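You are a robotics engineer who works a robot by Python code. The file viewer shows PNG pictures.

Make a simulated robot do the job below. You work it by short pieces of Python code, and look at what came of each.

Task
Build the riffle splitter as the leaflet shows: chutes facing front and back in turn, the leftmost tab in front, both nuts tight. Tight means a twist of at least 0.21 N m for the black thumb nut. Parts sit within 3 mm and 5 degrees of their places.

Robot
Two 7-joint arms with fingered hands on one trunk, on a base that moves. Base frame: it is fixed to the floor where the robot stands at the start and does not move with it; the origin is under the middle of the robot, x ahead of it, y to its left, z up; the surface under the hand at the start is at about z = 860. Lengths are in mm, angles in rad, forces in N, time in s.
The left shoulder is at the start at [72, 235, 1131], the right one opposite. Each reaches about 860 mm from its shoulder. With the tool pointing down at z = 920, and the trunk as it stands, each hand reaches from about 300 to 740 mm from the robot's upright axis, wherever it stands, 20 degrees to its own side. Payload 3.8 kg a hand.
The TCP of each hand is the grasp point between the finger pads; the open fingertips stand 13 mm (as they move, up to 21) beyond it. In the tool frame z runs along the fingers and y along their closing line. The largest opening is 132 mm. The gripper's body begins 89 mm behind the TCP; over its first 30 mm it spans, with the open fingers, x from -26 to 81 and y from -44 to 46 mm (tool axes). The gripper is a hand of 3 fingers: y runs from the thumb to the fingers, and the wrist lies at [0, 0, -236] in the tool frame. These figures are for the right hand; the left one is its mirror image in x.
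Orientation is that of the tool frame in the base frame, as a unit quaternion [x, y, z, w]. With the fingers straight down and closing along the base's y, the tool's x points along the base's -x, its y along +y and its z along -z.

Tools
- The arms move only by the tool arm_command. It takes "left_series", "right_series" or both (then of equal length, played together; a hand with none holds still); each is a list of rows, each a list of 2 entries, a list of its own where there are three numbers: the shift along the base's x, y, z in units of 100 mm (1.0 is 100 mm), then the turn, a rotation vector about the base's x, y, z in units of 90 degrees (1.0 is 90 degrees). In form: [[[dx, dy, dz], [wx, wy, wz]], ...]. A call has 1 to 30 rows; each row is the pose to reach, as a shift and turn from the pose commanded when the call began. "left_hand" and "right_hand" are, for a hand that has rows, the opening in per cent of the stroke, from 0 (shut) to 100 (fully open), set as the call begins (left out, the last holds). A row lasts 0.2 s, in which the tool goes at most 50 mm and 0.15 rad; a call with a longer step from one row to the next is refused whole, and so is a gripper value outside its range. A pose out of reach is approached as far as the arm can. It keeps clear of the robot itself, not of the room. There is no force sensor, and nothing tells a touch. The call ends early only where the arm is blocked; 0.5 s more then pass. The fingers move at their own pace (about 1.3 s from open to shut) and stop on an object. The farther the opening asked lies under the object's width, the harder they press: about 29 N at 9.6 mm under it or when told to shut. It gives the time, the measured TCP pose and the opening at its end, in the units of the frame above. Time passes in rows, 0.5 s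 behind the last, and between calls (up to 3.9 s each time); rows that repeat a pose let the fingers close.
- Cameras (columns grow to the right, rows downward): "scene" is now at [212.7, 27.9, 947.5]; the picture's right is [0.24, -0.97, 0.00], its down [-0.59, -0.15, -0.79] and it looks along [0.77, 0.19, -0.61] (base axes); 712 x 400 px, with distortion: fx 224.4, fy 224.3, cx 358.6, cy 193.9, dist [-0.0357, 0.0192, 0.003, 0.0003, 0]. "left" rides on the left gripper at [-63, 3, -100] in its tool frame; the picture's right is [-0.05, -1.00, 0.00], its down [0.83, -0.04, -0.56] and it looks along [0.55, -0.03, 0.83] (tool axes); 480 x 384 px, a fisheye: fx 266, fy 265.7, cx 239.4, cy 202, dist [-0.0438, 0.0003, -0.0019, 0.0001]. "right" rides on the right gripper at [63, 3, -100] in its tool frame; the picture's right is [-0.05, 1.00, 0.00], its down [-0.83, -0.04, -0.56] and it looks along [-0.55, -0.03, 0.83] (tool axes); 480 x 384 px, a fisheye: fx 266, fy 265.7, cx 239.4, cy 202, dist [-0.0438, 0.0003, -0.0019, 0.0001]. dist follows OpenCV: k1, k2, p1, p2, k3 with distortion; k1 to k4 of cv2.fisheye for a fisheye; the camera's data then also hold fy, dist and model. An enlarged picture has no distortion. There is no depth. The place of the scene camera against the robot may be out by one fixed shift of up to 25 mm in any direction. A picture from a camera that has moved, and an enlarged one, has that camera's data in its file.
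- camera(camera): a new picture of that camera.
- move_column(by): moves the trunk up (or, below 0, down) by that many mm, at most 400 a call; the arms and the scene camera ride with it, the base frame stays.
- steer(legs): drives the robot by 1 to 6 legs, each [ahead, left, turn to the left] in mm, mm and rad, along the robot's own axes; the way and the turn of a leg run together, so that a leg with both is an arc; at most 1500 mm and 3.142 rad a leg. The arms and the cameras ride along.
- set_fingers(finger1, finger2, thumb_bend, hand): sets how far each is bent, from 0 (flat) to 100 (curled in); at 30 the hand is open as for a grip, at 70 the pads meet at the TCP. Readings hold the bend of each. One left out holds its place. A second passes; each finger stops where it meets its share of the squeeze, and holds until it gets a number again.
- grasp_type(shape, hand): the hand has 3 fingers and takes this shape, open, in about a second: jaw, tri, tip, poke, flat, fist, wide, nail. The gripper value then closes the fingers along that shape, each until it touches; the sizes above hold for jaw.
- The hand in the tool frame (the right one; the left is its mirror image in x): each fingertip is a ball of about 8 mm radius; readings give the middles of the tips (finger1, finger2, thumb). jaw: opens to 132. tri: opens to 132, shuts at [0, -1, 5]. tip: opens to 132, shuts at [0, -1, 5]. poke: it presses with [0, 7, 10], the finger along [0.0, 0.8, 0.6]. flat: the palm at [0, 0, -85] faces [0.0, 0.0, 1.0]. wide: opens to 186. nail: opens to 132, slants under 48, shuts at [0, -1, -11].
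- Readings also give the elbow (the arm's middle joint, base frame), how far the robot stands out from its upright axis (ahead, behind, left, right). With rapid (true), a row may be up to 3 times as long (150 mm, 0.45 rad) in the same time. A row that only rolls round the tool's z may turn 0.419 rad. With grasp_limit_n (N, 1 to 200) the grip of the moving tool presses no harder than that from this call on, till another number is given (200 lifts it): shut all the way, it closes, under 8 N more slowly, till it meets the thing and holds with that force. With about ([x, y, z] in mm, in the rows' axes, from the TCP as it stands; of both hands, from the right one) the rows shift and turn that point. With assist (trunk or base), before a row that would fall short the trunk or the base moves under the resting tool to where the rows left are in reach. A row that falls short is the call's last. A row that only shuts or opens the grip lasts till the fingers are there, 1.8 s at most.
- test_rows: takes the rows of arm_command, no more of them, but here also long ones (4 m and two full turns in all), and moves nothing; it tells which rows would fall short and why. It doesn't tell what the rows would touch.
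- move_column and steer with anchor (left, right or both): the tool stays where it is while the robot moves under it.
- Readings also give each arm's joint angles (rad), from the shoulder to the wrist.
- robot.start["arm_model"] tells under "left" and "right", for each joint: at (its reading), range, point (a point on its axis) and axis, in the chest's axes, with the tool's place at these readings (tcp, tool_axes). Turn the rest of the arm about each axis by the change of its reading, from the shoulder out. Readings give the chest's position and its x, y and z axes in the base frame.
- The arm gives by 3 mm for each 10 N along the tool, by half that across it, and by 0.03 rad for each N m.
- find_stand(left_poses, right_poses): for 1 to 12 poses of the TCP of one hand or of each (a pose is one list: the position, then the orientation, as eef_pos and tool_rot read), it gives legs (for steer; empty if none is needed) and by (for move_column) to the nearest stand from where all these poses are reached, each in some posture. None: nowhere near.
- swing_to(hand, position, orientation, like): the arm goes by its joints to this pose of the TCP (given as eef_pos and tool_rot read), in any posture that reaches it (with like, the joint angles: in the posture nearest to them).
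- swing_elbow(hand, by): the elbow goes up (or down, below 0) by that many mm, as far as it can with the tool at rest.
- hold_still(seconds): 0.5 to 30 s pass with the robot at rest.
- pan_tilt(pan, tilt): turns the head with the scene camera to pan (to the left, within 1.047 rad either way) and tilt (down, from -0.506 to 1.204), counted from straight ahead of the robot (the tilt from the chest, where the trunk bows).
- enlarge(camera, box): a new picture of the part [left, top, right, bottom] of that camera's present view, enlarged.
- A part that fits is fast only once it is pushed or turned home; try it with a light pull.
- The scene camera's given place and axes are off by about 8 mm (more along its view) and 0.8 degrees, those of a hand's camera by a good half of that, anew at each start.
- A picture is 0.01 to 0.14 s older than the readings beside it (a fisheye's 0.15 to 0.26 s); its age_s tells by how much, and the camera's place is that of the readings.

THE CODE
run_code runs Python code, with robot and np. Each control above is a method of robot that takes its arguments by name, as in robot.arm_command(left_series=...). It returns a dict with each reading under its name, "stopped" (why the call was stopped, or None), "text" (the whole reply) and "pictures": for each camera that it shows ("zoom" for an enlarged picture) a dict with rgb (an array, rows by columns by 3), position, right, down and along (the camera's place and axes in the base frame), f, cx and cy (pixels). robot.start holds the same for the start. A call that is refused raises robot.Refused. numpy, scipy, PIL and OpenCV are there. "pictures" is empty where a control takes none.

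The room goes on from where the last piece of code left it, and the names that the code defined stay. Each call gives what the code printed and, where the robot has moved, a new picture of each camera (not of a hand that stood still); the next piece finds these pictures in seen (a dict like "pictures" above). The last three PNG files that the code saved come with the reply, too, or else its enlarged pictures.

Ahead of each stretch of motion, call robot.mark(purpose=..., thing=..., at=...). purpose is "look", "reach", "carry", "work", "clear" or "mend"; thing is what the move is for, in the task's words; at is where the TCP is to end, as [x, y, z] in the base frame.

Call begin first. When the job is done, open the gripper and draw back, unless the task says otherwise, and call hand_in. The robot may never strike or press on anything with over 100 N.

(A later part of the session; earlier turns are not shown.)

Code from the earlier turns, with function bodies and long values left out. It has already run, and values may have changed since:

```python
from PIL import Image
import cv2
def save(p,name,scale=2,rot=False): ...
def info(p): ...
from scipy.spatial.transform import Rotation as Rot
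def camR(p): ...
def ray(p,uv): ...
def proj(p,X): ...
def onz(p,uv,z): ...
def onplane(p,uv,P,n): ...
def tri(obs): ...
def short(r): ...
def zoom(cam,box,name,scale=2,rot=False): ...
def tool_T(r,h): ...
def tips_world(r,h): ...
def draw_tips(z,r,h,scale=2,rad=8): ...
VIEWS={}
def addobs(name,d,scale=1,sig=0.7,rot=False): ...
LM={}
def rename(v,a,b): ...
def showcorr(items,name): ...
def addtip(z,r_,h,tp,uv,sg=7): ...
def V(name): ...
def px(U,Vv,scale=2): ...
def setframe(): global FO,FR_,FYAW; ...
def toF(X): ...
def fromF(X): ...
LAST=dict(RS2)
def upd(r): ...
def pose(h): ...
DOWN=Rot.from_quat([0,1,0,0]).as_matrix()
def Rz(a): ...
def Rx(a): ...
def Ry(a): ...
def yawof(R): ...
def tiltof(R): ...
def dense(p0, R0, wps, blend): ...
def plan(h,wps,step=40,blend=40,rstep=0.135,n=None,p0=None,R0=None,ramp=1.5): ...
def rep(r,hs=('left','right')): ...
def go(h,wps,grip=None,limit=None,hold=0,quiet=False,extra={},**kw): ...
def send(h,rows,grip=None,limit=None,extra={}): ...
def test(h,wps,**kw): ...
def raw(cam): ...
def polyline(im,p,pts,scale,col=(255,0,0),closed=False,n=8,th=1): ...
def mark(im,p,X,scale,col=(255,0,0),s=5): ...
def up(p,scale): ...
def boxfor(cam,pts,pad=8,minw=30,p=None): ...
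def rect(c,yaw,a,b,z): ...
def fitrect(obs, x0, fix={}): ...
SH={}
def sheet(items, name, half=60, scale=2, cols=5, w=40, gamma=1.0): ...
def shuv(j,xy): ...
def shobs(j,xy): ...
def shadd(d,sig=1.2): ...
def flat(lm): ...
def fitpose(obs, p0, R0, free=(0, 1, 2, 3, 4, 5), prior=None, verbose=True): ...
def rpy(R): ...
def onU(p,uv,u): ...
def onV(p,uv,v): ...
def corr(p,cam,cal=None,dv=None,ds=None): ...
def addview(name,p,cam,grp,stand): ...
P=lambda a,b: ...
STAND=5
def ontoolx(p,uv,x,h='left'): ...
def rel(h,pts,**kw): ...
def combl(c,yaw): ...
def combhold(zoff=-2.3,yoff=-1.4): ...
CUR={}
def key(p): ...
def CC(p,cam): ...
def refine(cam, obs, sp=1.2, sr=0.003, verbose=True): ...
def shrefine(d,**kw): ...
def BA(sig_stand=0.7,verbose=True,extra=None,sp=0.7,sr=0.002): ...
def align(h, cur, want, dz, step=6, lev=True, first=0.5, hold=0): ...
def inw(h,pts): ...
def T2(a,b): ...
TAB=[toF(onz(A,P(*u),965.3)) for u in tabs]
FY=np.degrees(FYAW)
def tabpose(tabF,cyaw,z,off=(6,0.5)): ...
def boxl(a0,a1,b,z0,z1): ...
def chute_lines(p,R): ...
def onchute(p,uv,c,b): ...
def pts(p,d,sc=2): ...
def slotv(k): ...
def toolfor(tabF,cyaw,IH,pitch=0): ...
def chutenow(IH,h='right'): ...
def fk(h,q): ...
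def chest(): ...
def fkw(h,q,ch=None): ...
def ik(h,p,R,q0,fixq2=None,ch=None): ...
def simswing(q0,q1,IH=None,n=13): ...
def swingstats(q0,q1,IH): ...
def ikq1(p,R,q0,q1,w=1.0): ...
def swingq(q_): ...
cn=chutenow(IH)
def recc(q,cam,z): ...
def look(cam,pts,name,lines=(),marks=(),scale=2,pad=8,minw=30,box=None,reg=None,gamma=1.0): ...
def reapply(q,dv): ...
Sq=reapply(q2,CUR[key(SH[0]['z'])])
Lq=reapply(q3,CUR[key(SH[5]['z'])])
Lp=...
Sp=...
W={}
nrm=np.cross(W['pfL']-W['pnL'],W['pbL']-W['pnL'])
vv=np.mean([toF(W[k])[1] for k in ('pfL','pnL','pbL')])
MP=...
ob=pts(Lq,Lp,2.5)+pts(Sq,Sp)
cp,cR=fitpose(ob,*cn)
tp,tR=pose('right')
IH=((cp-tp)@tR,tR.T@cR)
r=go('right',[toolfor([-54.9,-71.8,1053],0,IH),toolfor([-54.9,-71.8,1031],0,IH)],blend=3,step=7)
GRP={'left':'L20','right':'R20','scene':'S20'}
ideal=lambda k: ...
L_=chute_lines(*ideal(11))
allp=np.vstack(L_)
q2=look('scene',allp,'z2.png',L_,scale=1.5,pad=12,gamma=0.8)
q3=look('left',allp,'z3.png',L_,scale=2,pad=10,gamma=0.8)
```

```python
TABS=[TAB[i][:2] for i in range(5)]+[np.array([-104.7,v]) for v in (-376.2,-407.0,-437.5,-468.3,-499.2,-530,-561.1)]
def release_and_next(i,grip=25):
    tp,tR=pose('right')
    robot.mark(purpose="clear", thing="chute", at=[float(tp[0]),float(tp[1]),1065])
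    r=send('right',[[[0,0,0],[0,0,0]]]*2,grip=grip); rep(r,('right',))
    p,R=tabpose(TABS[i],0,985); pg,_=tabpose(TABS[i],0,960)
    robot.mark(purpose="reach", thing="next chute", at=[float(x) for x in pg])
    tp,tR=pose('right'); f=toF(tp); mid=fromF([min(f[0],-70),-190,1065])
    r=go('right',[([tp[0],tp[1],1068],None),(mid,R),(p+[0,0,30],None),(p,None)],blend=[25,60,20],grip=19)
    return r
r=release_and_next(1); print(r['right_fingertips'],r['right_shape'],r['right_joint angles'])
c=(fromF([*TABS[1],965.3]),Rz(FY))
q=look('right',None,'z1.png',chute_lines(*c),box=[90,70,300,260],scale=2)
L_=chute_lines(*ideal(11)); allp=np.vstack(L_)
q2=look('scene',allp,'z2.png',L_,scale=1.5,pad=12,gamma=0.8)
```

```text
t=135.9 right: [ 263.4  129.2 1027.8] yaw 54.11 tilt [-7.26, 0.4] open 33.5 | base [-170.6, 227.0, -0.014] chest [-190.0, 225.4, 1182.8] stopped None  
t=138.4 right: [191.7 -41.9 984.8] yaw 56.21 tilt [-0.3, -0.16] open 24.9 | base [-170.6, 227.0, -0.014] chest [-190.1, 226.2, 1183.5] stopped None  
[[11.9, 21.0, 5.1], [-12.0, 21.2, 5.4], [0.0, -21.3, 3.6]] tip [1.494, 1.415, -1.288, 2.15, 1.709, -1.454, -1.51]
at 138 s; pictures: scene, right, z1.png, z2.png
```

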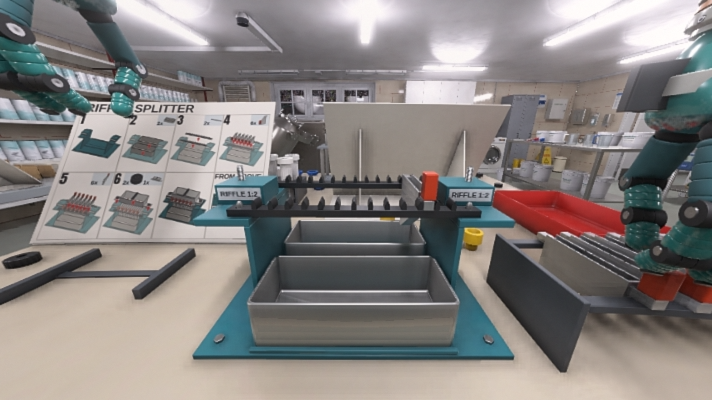

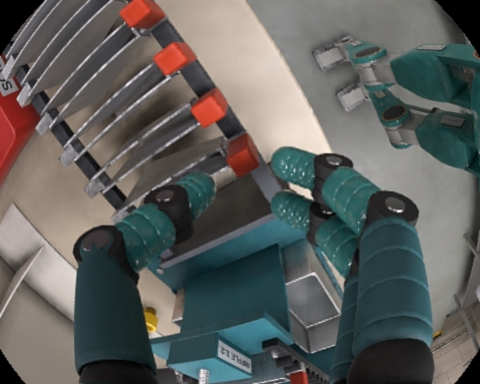

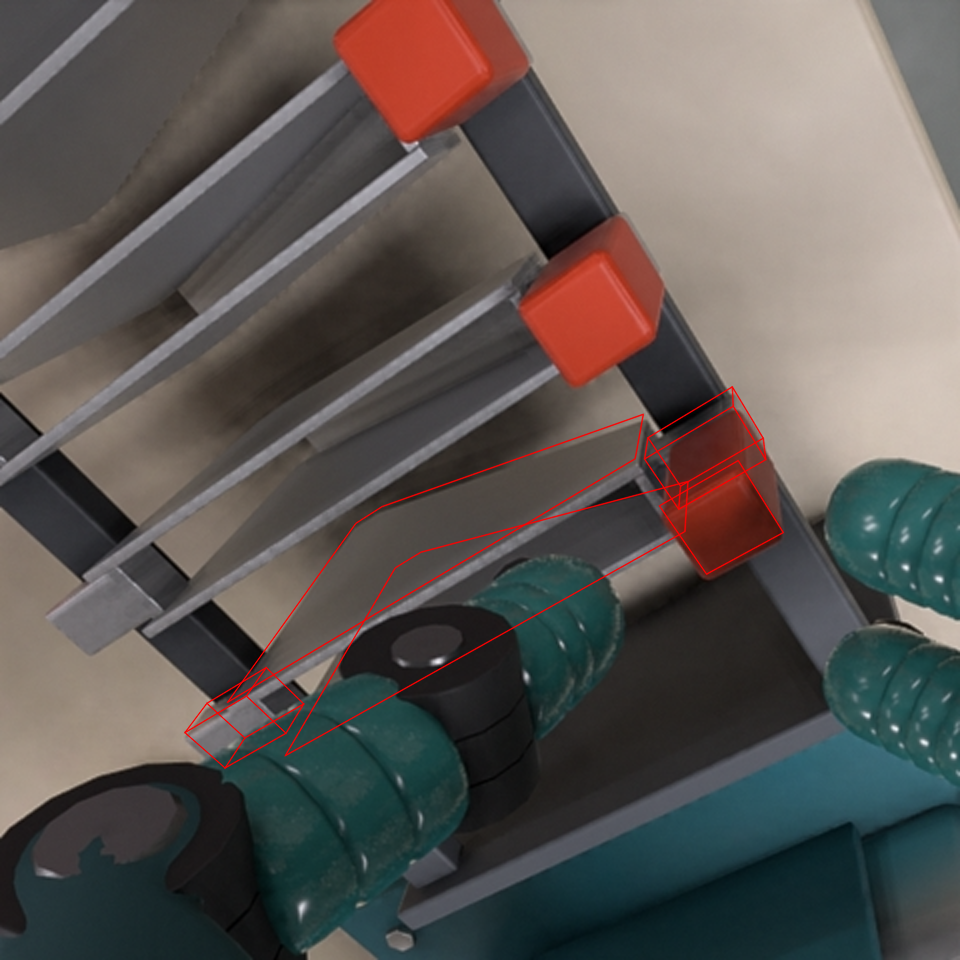

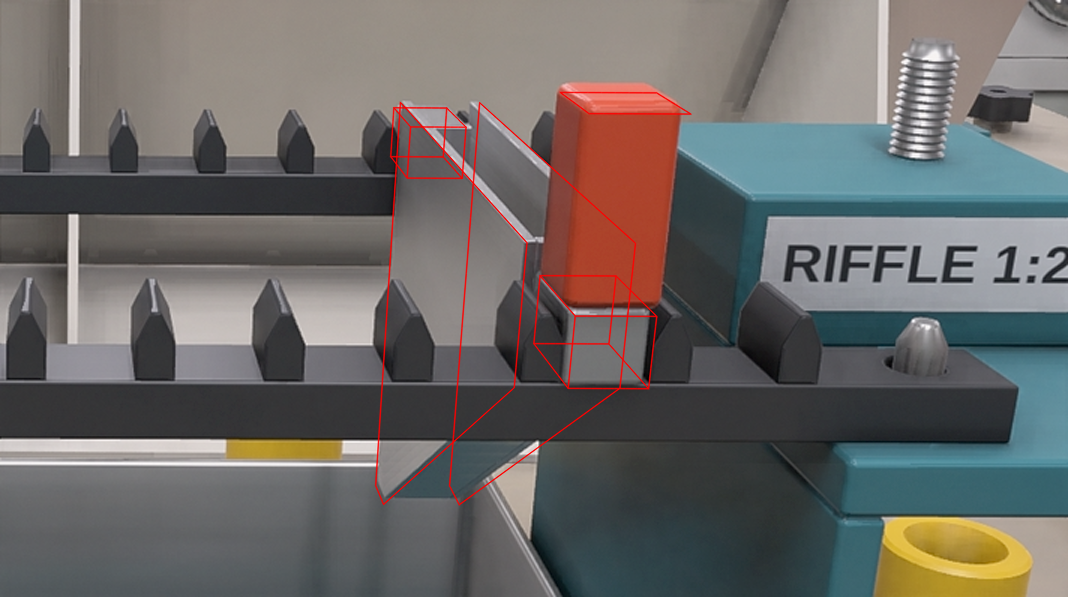

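```python
p,R=tabpose(TABS[1]+[0,0.3],0,959.3,off=(6,0))
r=go('right',[(p,R)],step=15)
r=upd(robot.set_fingers(finger1=76,thumb_bend=70,hand='right')); rep(r,('right',)); print(r['right_fingertips'],r['right_bend'])
T=np.array(r['right_fingertips']); print(np.linalg.norm(T[0]-T[2]))
q=look('right',None,'z1.png',chute_lines(*c),box=[90,70,300,260],scale=2)
```

```text
t=139.4 right: [192.6 -40.5 960.2] yaw 56.21 tilt [0.25, 0.26] open 24.9 | base [-170.6, 227.0, -0.014] chest [-190.6, 226.2, 1183.5] stopped None  
t=140.3 right: [191.  -41.3 961.8] yaw 56.31 tilt [0.46, 0.12] open 10.9 | base [-170.7, 227.0, -0.014] chest [-191.3, 226.3, 1183.4] stopped None  
[[12.3, 9.4, 2.5], [-12.0, 21.2, 5.4], [0.2, -13.9, 5.9]] [71.0, 62.0, 69.0]
26.47376059421857
at 140 s; pictures: scene, right, z1.png
```

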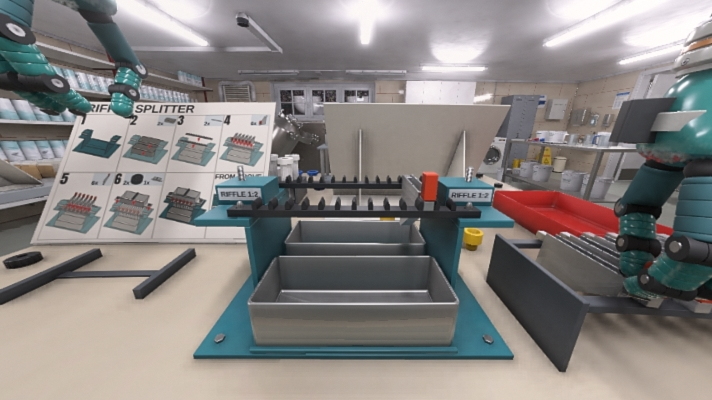

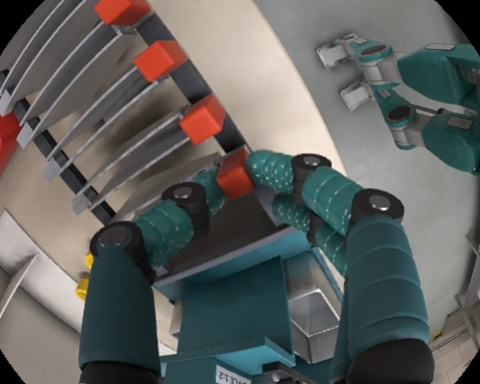

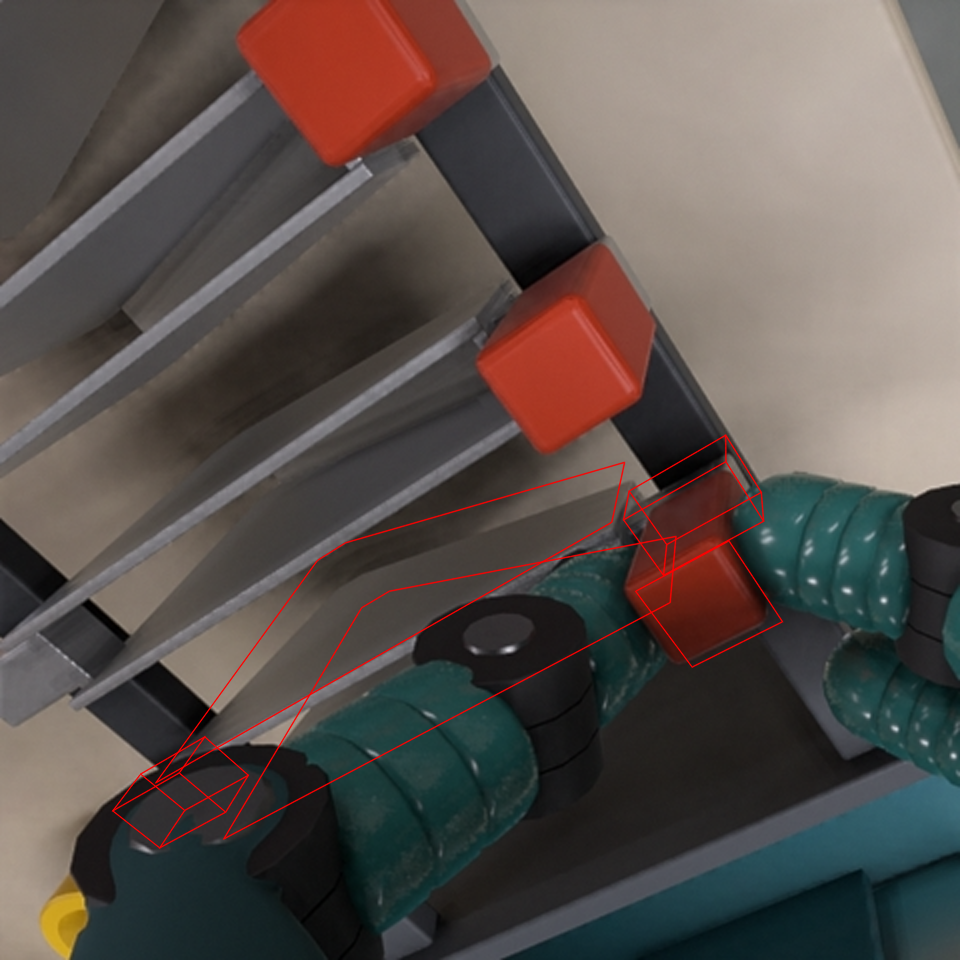

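```python
r=upd(robot.set_fingers(thumb_bend=73,hand='right')); rep(r,('right',)); print(r['right_fingertips'],r['right_bend'])
T=np.array(r['right_fingertips']); print(np.linalg.norm(T[0]-T[2]))
q=look('right',None,'z1.png',chute_lines(*c),box=[90,70,300,260],scale=2)
q2=look('scene',None,'z2.png',chute_lines(*c),box=[510,200,711,340],scale=1.5)
```

```text
t=141.2 right: [192.  -41.2 960.5] yaw 56.21 tilt [0.2, 0.11] open 8.6 | base [-170.6, 227.0, -0.014] chest [-191.3, 226.3, 1184.0] stopped None  
[[11.6, 15.7, 3.4], [-12.0, 21.2, 5.4], [0.4, -4.6, 1.6]] [66.0, 62.0, 71.0]
23.254461937443313
at 141 s; pictures: scene, z1.png, z2.png
```

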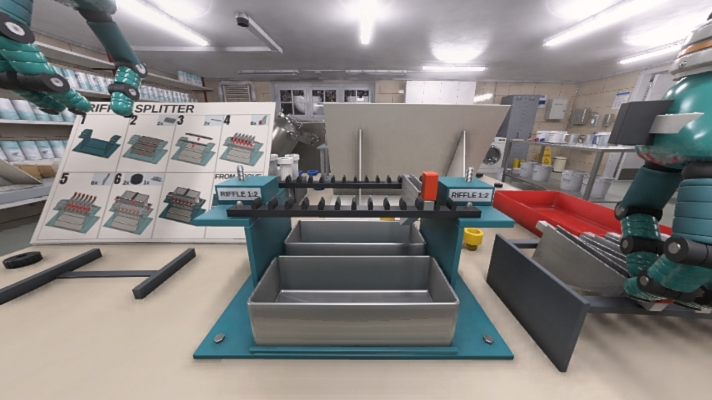

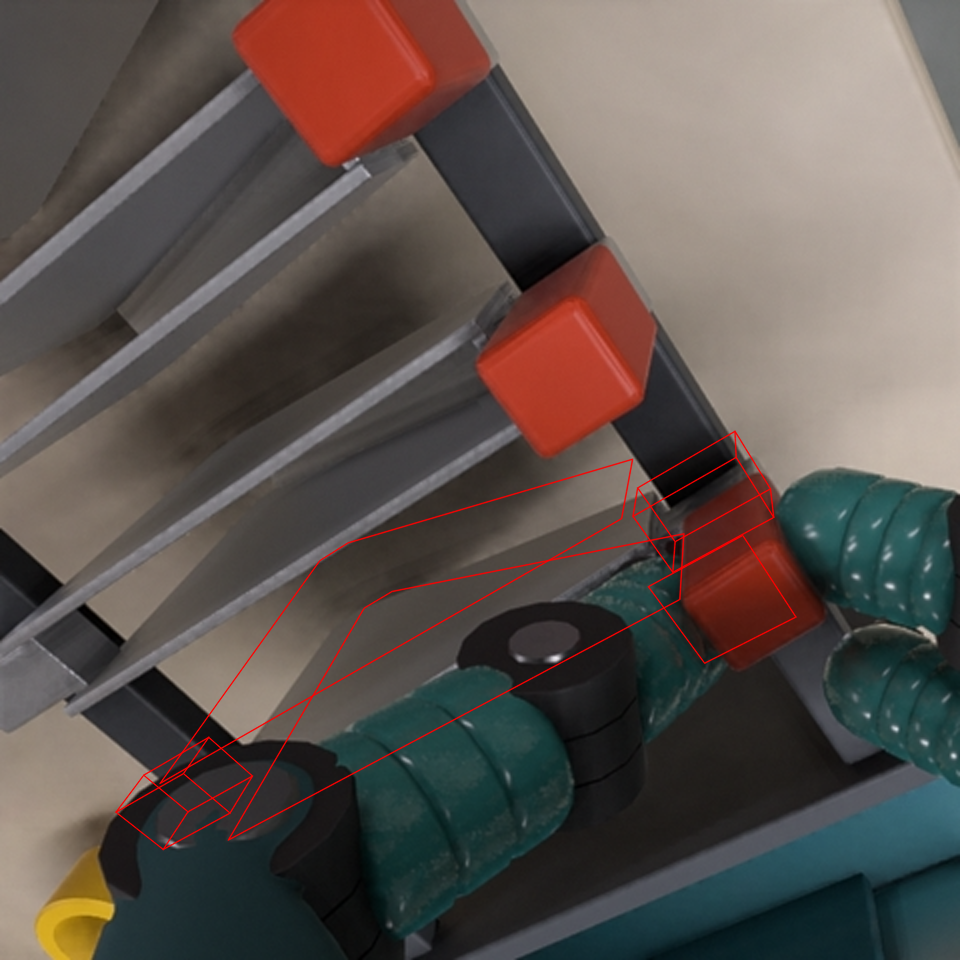

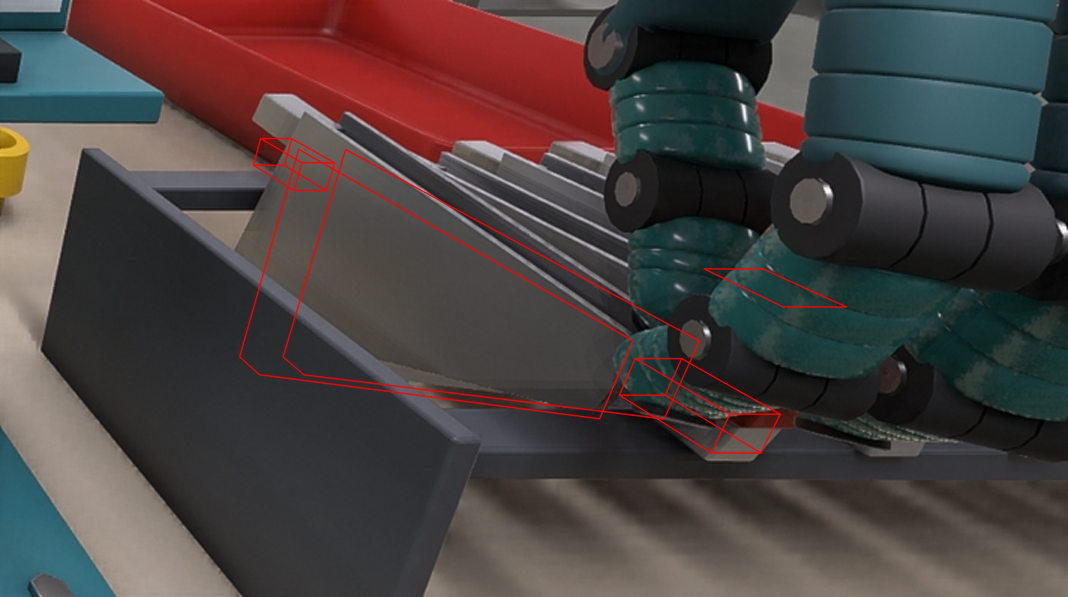

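```python
ob=pts(q2,dict(flTL=(266,94),flTR=(296,94),flBL=(252,120),pfL=(303,112),pfR=(346,112),nlBL=(708,460),nlBR=(753,461)),1.5)+pts(q,dict(tNR=(774,533),tNL=(828,614),tFL=(736,672),tFR=(680,597),pbR=(651,492),dR=(335,650)),2)
cp,cR=fitpose(ob,*c); print(toF(cp),rpy(FR_.T@cR)); tp,tR=pose('right'); IH=((cp-tp)@tR,tR.T@cR); print(IH[0])
print({k:toF(cp+cR@np.array(MP[k])) for k in ('dL','dR','pbL','pbR','pfR','flBR')})
```

```text
res [ 0.1  0.9  1.   1.4  0.1  0.8 -0.5 -0.7  1.  -0.4 -2.7 -0.1 -2.2  0.1  1.1  0.9  0.3  1.1  0.7  0.9  1.6  0.7 -1.1  0.4 -0.2 -1.7]
[-109.  -250.9  967.7] [7.13, -6.38, 0.86]
[ 8.8  4.1 -7.2]
{'dL': array([  -0.6, -230.3,  884.9]), 'dR': array([  -0.2, -244.4,  883.1]), 'pbL': array([ -93.8, -238.5,  929.1]), 'pbR': array([ -93.4, -252.6,  927.3]), 'pfR': array([  -8.6, -253.8,  957.1]), 'flBR': array([   9. , -249.7,  945.3])}
at 141 s; pictures: none, as the robot has not moved
```

```python
def carry_front(k,IH,cp,name="chute",step=32):
    c=toF(cp); sv=slotv(k); tgt=fromF([-55,sv,1025])
    robot.mark(purpose="carry", thing=name, at=[float(x) for x in tgt])
    r=go('right',[toolfor([c[0],c[1],c[2]+15],0,IH),toolfor([c[0],c[1],1143],0,IH),toolfor([-63,sv,1143],0,IH),toolfor([-63,sv,1062],0,IH)],blend=[6,55,25],step=step)
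    print(r['right_fingertips']); return r
# automatic registration of the two watching cameras by templates
REF={}
def mkref(cam,items):
    # items: name -> world point; the present view must be refined already
    REF[cam]=[]; p0=raw(cam)
    for nm,X in items.items():
        b=boxfor(cam,[X],0,40,p0); z=robot.enlarge(camera=cam,box=b)['pictures']['zoom']; uv=proj(CC(z,cam),X)
        REF[cam].append(dict(nm=nm,X=np.array(X),box=b,uv=uv,t=cv2.getRectSubPix(cv2.cvtColor(z['rgb'].astype(np.uint8),cv2.COLOR_RGB2GRAY),(111,111),(float(uv[0]),float(uv[1])))))
def autoreg(cam,verbose=True):
    ob=[]; sc=[]
    for t in REF[cam]:
        z=robot.enlarge(camera=cam,box=t['box'])['pictures']['zoom']; z.setdefault('hd',LAST['robot x, y, heading'][2]); g=cv2.cvtColor(z['rgb'].astype(np.uint8),cv2.COLOR_RGB2GRAY)
        m=cv2.matchTemplate(g,t['t'],cv2.TM_CCOEFF_NORMED); _,mx,_,(x,y)=cv2.minMaxLoc(m); sc.append(round(mx,2))
        if mx<0.8 or not(0<x<m.shape[1]-1 and 0<y<m.shape[0]-1): continue
        dx=0.5*(m[y,x-1]-m[y,x+1])/(m[y,x-1]-2*m[y,x]+m[y,x+1]); dy=0.5*(m[y-1,x]-m[y+1,x])/(m[y-1,x]-2*m[y,x]+m[y+1,x])
        ob.append((z,t['X'],np.array([x+dx+55,y+dy+55])))
    if verbose: print(sc,end=' ')
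    if len(ob)>=2: refine(cam,ob,verbose=verbose)
r=carry_front(9,IH,cp,"second chute")
GRP={'left':'L21','right':'R21','scene':'S21'}
sheet([('scene',k) for k in ('sL','sR','pNL','pNR','bNL')]+[('left',k) for k in ('sL','pNL','pFL','sR','pFR')],'z1.png')
```

```text
t=145.0 right: [ 253.3  163.9 1052.5] yaw 54.62 tilt [-7.17, -6.53] open 9.6 | base [-170.7, 227.0, -0.014] chest [-191.4, 226.3, 1183.6] stopped None  
[[12.4, 22.0, 5.8], [-12.0, 21.2, 5.4], [0.0, 1.6, -2.6]]
at 145 s; pictures: scene, right, z1.png
```

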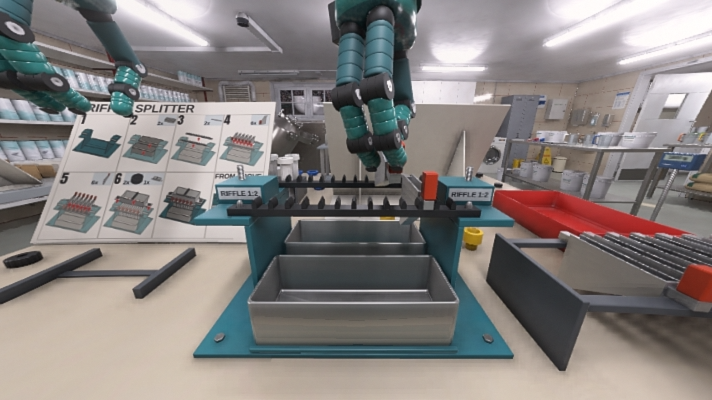

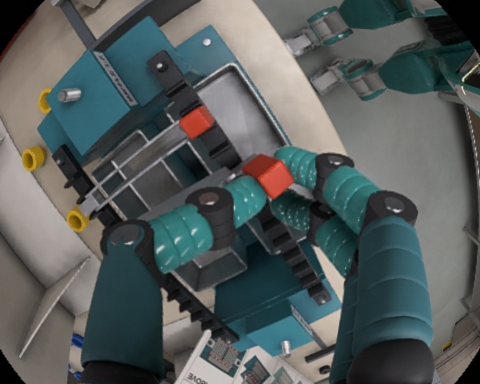

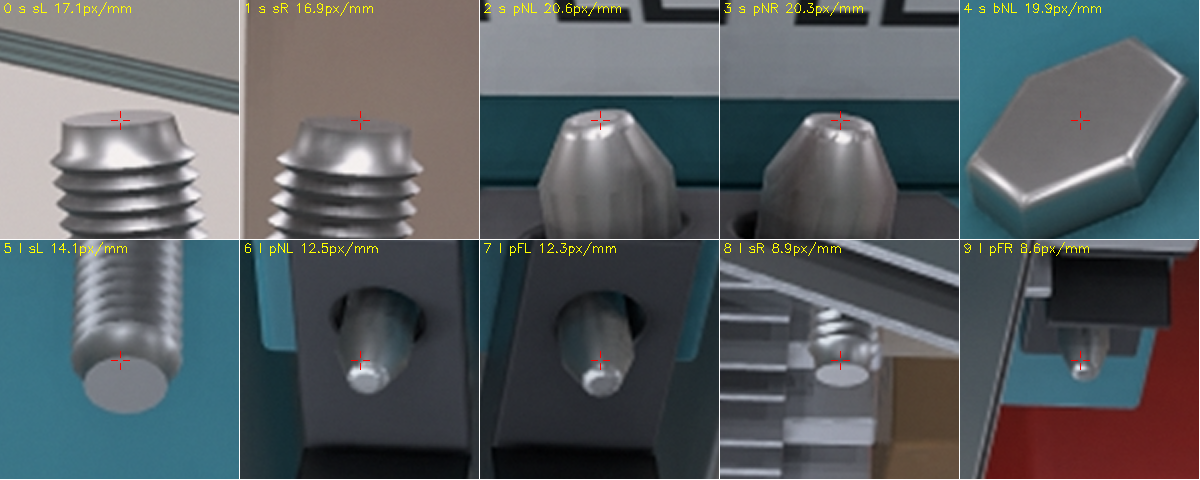

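```python
shrefine({0:(118,119),1:(356,123),2:(598,122),3:(840,126),4:(1077,117),5:(125,385),6:(367,379),7:(602,382),8:(841,375),9:(1083,374)})
mkref('scene',{k:LM[k] for k in ('sL','pNL','pNR','bNL','bNR')}); mkref('left',{k:LM[k] for k in ('sL','pNL','pFL','pFR','y3')})
print(LAST['right_bend'])
cn=chutenow(IH); L_=chute_lines(*cn); allp=np.vstack(L_)
q2=look('scene',allp,'z2.png',L_,scale=1.5,pad=20,gamma=0.8)
q3=look('left',allp,'z3.png',L_,scale=2,pad=15,gamma=0.8)
q=look('right',None,'z1.png',L_,box=[130,90,340,280],scale=2)
```

```text
refine scene [ 0.  -0.1  0.3] [-0.8  0.7  0. ] res [0.04, 0.12, 0.07, 0.16, 0.07]
refine left [-0.2  1.6 -0.4] [0.8 1.  0.4] res [0.13, 0.14, 0.13, 0.13, 0.15]
[62.0, 62.0, 75.0]
at 145 s; pictures: z2.png, z3.png, z1.png
```

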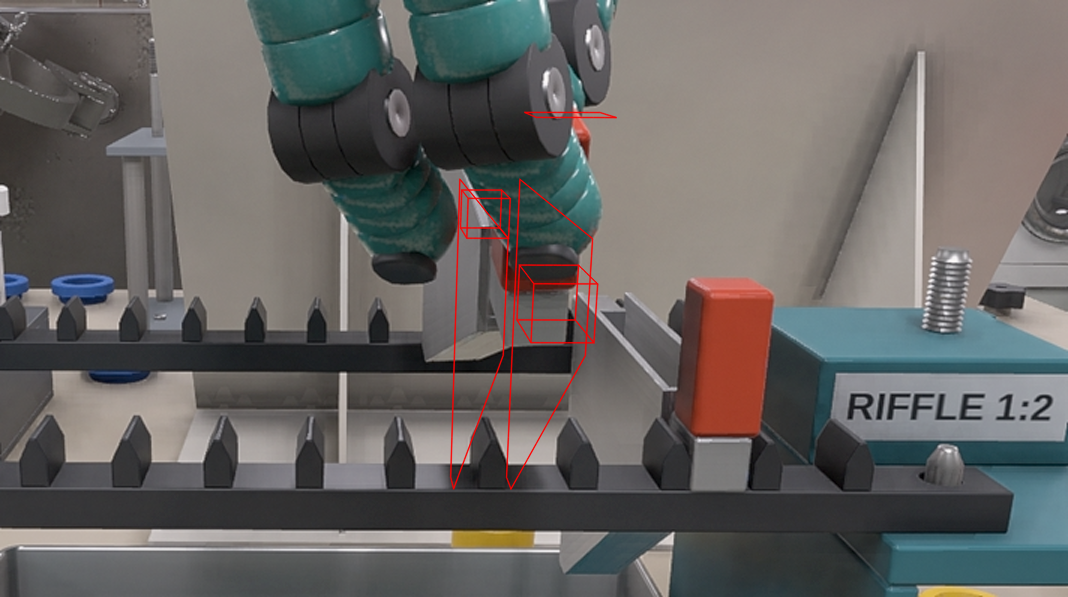

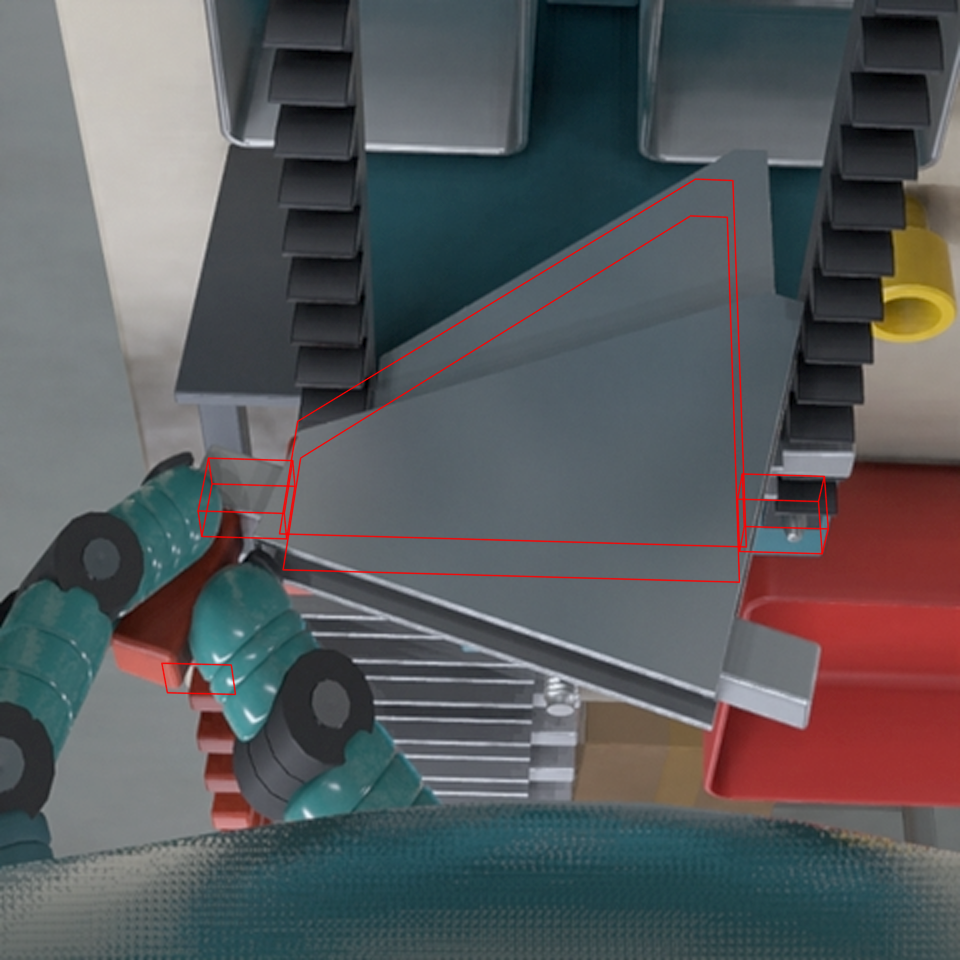

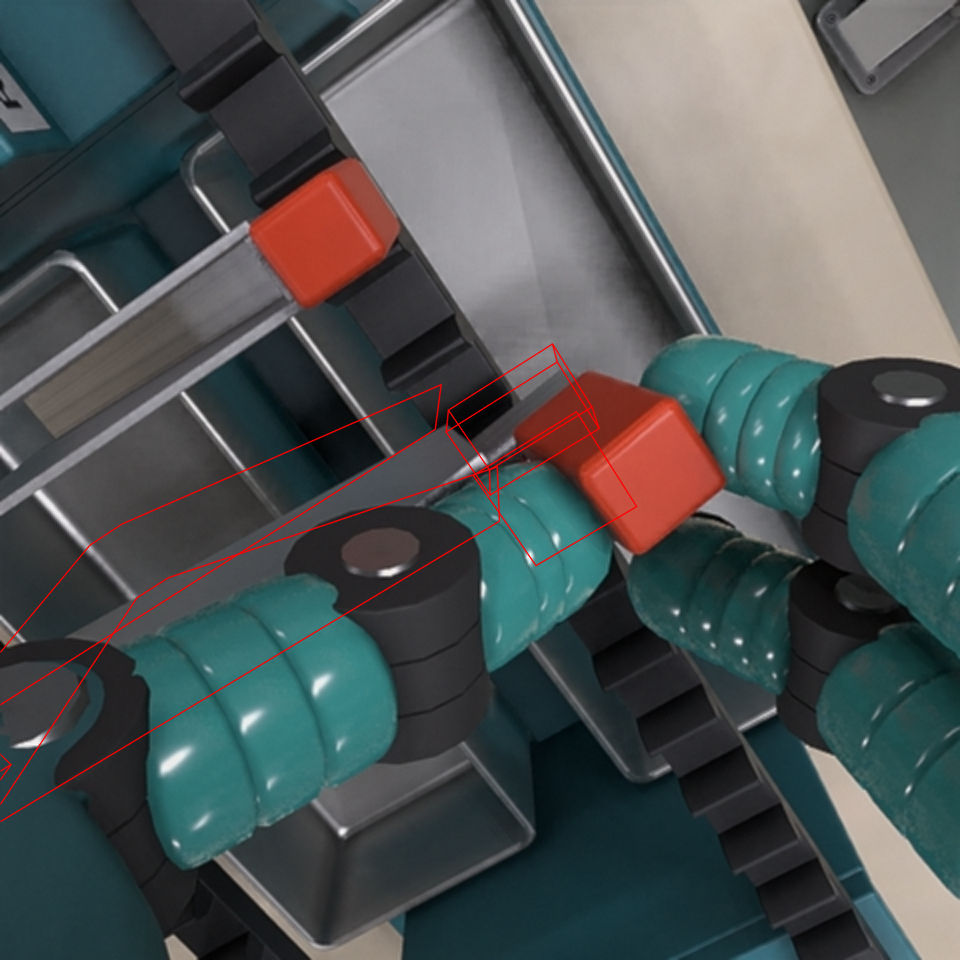

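```python
ob=pts(q3,dict(pbL=(296,433),dnL=(775,293),dL=(802,301),pfL=(716,693),pfR=(711,727),flBL=(820,647),flTL=(809,700),flTR=(805,727),pnL=(257,537),nlBL=(212,448)),2)+pts(q,dict(tNR=(675,397),tNL=(727,485),tFL=(636,557),tFR=(578,468)),2)+pts(q2,dict(dnL=(426,362),nlBL=(505,322),pbL=(500,352)),1.5)
cp,cR=fitpose(ob,cn[0],cn[1]@Ry(-18)); print(toF(cp),rpy(FR_.T@cR)); tp,tR=pose('right'); IH=((cp-tp)@tR,tR.T@cR); print(IH[0],rpy(Rz(-FY).T.T@tR@DOWN.T))
print({k:toF(cp+cR@np.array(MP[k])) for k in ('dL','dR','dnL','dnR','pbL','pbR','pfR','flBR')})
```

```text
res [-0.4  1.1  1.5 -1.2 -0.5  0.5  0.3 -0.3 -0.8 -0.4  0.5  0.6 -0.1  0.2 -0.4  0.1 -0.3 -0.7  0.1  0.   0.5 -0.5  0.3  0.2 -0.1  0.4 -0.4 -0.3  0.5 -0.5  4.1
  0.7 -4.6  0.3]
[ -75.2  -35.3 1060.8] [-4.22, -15.96, 3.78]
[ 9.4 14.3 -6.3] [2.09, 9.52, 60.08]
{'dL': array([ 46. , -27.3, 995.4]), 'dR': array([ 46.6, -41.4, 996.4]), 'dnL': array([ 37.9, -27.8, 993.1]), 'dnR': array([ 38.6, -41.9, 994.1]), 'pbL': array([ -53.5,  -29.8, 1023.7]), 'pbR': array([ -52.8,  -43.9, 1024.7]), 'pfR': array([  25.6,  -37.3, 1068.3]), 'flBR': array([  44.9,  -34.9, 1059.1])}
at 145 s; pictures: none, as the robot has not moved
```

```python
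robot.mark(purpose="mend", thing="second chute", at=[float(x) for x in fromF([-55,slotv(9),1025])])
def toolfor2(tabF,Rc,IH): R=Rc@IH[1].T; return fromF(tabF)-R@IH[0],R
Rc=cR@Ry(9)
r=go('right',[toolfor2([-76,-37,1072],cR@Ry(3),IH),toolfor2([-71,-38,1078],Rc,IH)],step=10,rstep=0.06,blend=5); print(r['right_fingertips'],r['right_bend'])
autoreg('scene'); autoreg('left')
cn=chutenow(IH); L_=chute_lines(*cn); allp=np.vstack(L_)
q2=look('scene',allp,'z2.png',L_,scale=2,pad=10,gamma=0.8)
q3=look('left',allp,'z3.png',L_,scale=2,pad=12,gamma=0.8)
q=look('right',None,'z1.png',L_,box=[130,90,340,280],scale=2)
```

```text
t=146.3 right: [ 259.1  161.3 1067.4] yaw 54.89 tilt [-15.57, -5.92] open 9.0 | base [-170.6, 227.0, -0.014] chest [-190.8, 226.7, 1183.6] stopped None  
[[12.0, 20.3, 5.9], [-12.0, 21.2, 5.4], [0.0, 1.6, -2.6]] [62.0, 62.0, 75.0]
[1.0, 0.99, 1.0, 0.99, 0.99] refine scene [ 0.1 -0.1  0.1] [-0.7  0.3  0.1] res [0.02, 0.01, 0.03, 0.01, 0.01]
[0.99, 0.99, 0.99, 0.9, 0.99] refine left [ 0.4  1.6 -0.9] [1.2 1.  0.5] res [0.04, 0.02, 0.08, 0.09, 0.05]
at 146 s; pictures: scene, right, z2.png, z3.png, z1.png
```

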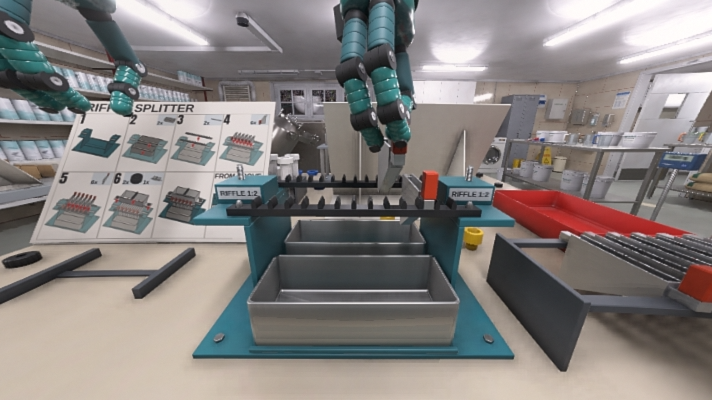

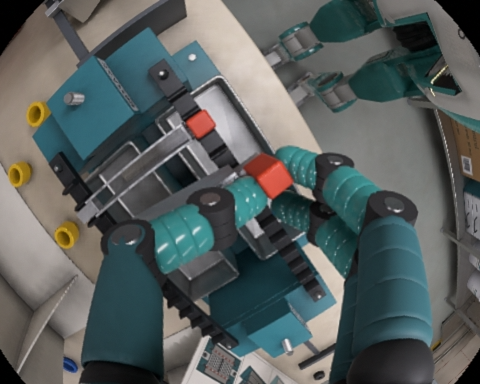

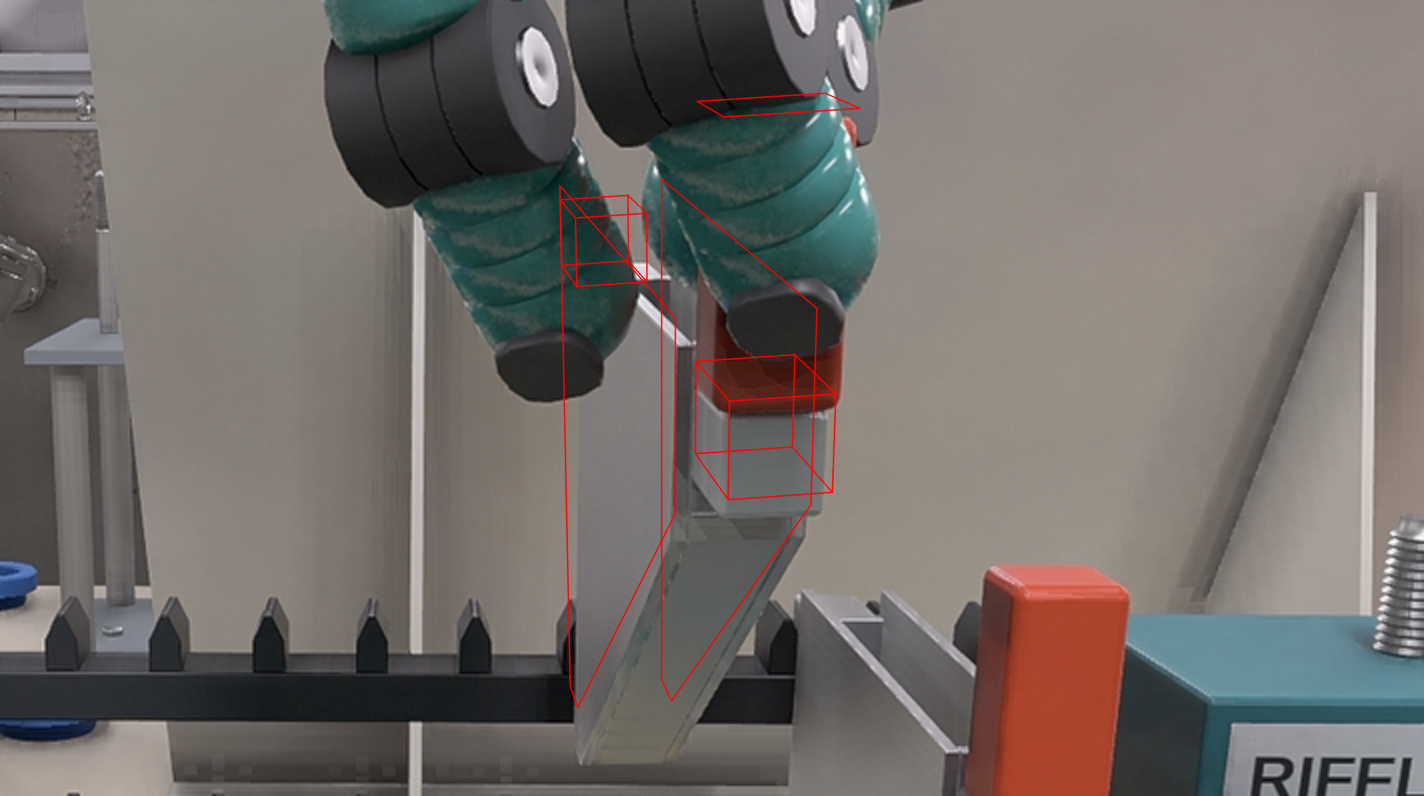

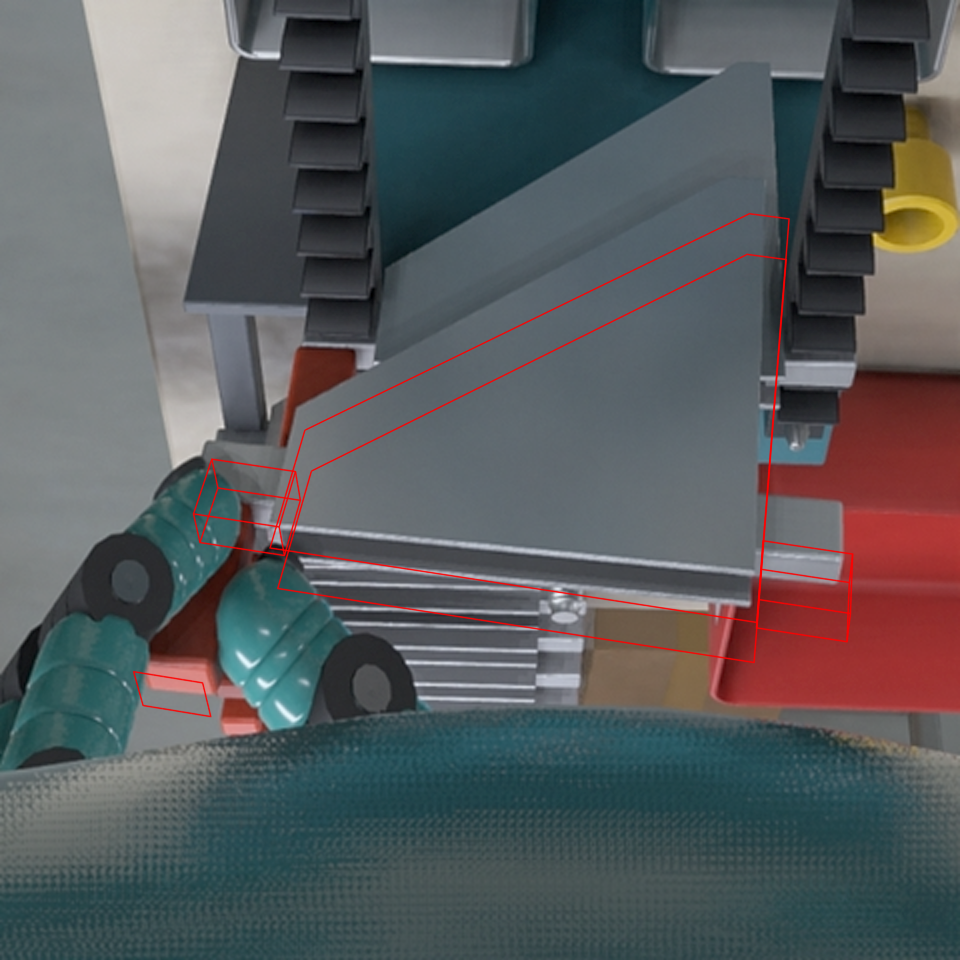

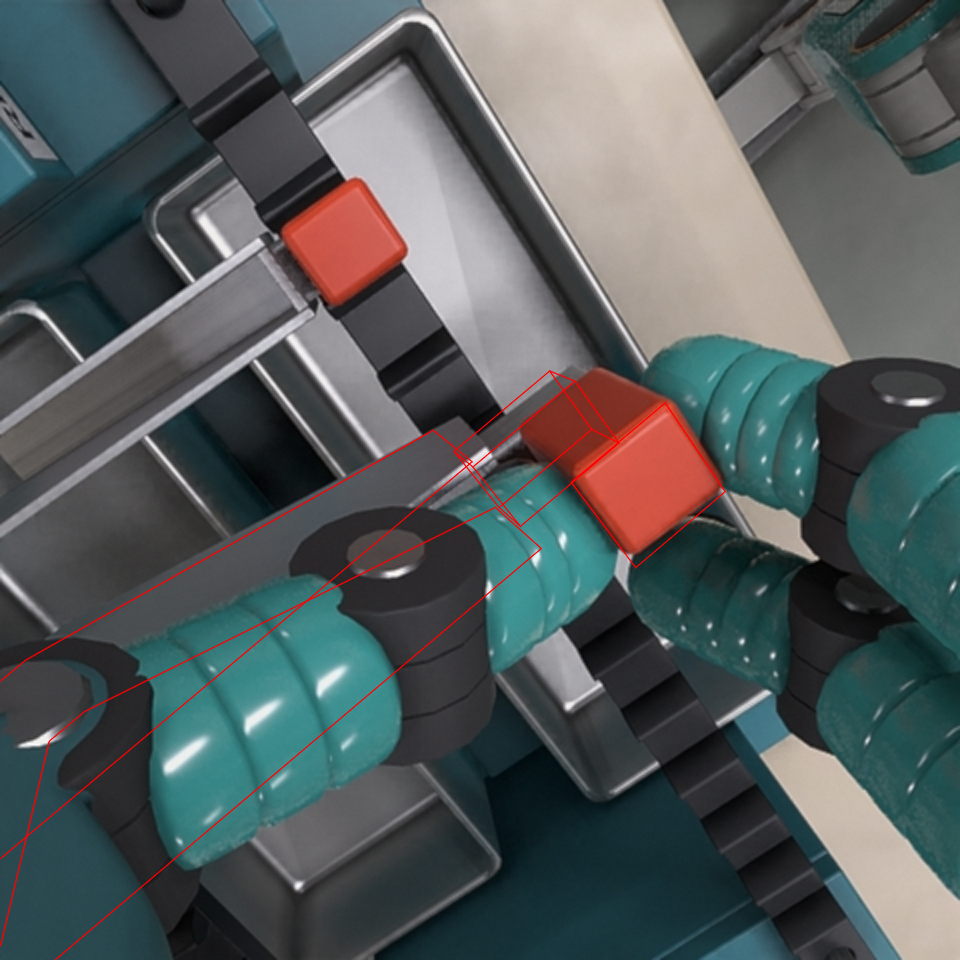

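```python
def fitchute(ob,h='right',init=None):
    global IH,cp,cR
    cp,cR=fitpose(ob,*(init or chutenow(IH))); tp,tR=pose(h); IH=((cp-tp)@tR,tR.T@cR); print('tab',toF(cp),'rpy',rpy(FR_.T@cR),'in hand',IH[0])
fitchute(pts(q2,dict(nlTL=(724,415),nlTR=(826,414),nlBL=(720,516),nlBR=(821,514),pnL=(677,346),pbL=(672,540),pbR=(805,538),dnL=(584,765),dnR=(682,763)))+pts(q3,dict(pbL=(297,406),dnL=(729,176),dL=(765,180),pfL=(755,572),pfR=(749,605),flBL=(843,502),flTL=(843,556),flTR=(840,582),pnL=(272,523),nlBL=(206,441))))
p_,R_=toolfor([-55,slotv(9),1031],0,IH); print(tiltof(R_),[toF(p_+R_@np.array(t)) for t in LAST['right_fingertips']])
```

```text
res [ 0.4  0.7  0.2  0.   0.5  0.4  0.4 -0.1 -0.3  0.7  0.3  0.5  0.1 -0.1  0.5  0.2 -0.2  0.4 -0.8  0.1  0.2 -0.7  0.  -0.   0.1  0.1 -0.9 -0.1  0.2  0.3 -0.3
  0.2 -0.4 -0.2 -0.7 -0.4 -0.6 -0.1]
tab [ -67.   -36.6 1075.9] rpy [-3.23, -3.76, 2.06] in hand [ 8.1 13.6 -4.6]
[-19.  -2.] [array([ -65.8,  -40. , 1023.7]), array([ -54.9,  -19.2, 1019. ]), array([ -42. ,  -39.1, 1024.4])]
at 146 s; pictures: none, as the robot has not moved
```

```python
def edges(p,d,sc=2):
    return [(p,px(u[0],u[1],sc),MP[a],MP[b],0) for (a,b),us in d for u in us]
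ob=pts(q2,dict(nlTL=(724,415),nlTR=(826,414),nlBL=(720,516),nlBR=(821,514),pnL=(677,346),pbL=(672,540),pbR=(805,538),dnL=(584,765),dnR=(682,763)))+pts(q3,dict(pbL=(297,406),dnL=(729,176),dL=(765,180),pfL=(755,572),pfR=(749,605),flBL=(843,502),flTL=(843,556),flTR=(840,582),pnL=(272,523),nlBL=(206,441)))
ob+=edges(q2,[(('pfL','dL'),[(579,410),(578,560),(576,740)]),(('pnL','pfL'),[(640,298)])])
fitchute(ob)
cn=(cp,cR); L_=chute_lines(*cn)
def redraw(q,lines,name,scale=2,gamma=0.8):
    im=(255*(up(q['z'],scale)/255.)**gamma).astype(np.uint8)
    for l in lines: polyline(im,q,l,scale)
    Image.fromarray(im).save(name)
redraw(q2,L_,'z2.png'); redraw(q,L_,'z1.png',1.5)
```

```text
res [ 0.3  0.5  0.3 -0.   0.3  0.4  0.4 -0.1 -0.3  0.4  0.3  0.5  0.2 -0.1  0.6  0.3  0.1  0.6 -0.9  0.1  0.4 -0.6  0.1 -0.  -0.2  0.  -0.9 -0.2 -0.   0.2 -0.5
  0.  -0.4 -0.3 -0.9 -0.3 -0.6 -0.1 -0.3 -0.1  0.3 -1.1]
tab [ -66.9  -37.1 1075.9] rpy [-2.4, -3.64, 1.56] in hand [ 8.4 13.2 -4.6]
at 146 s; pictures: z2.png, z1.png
```

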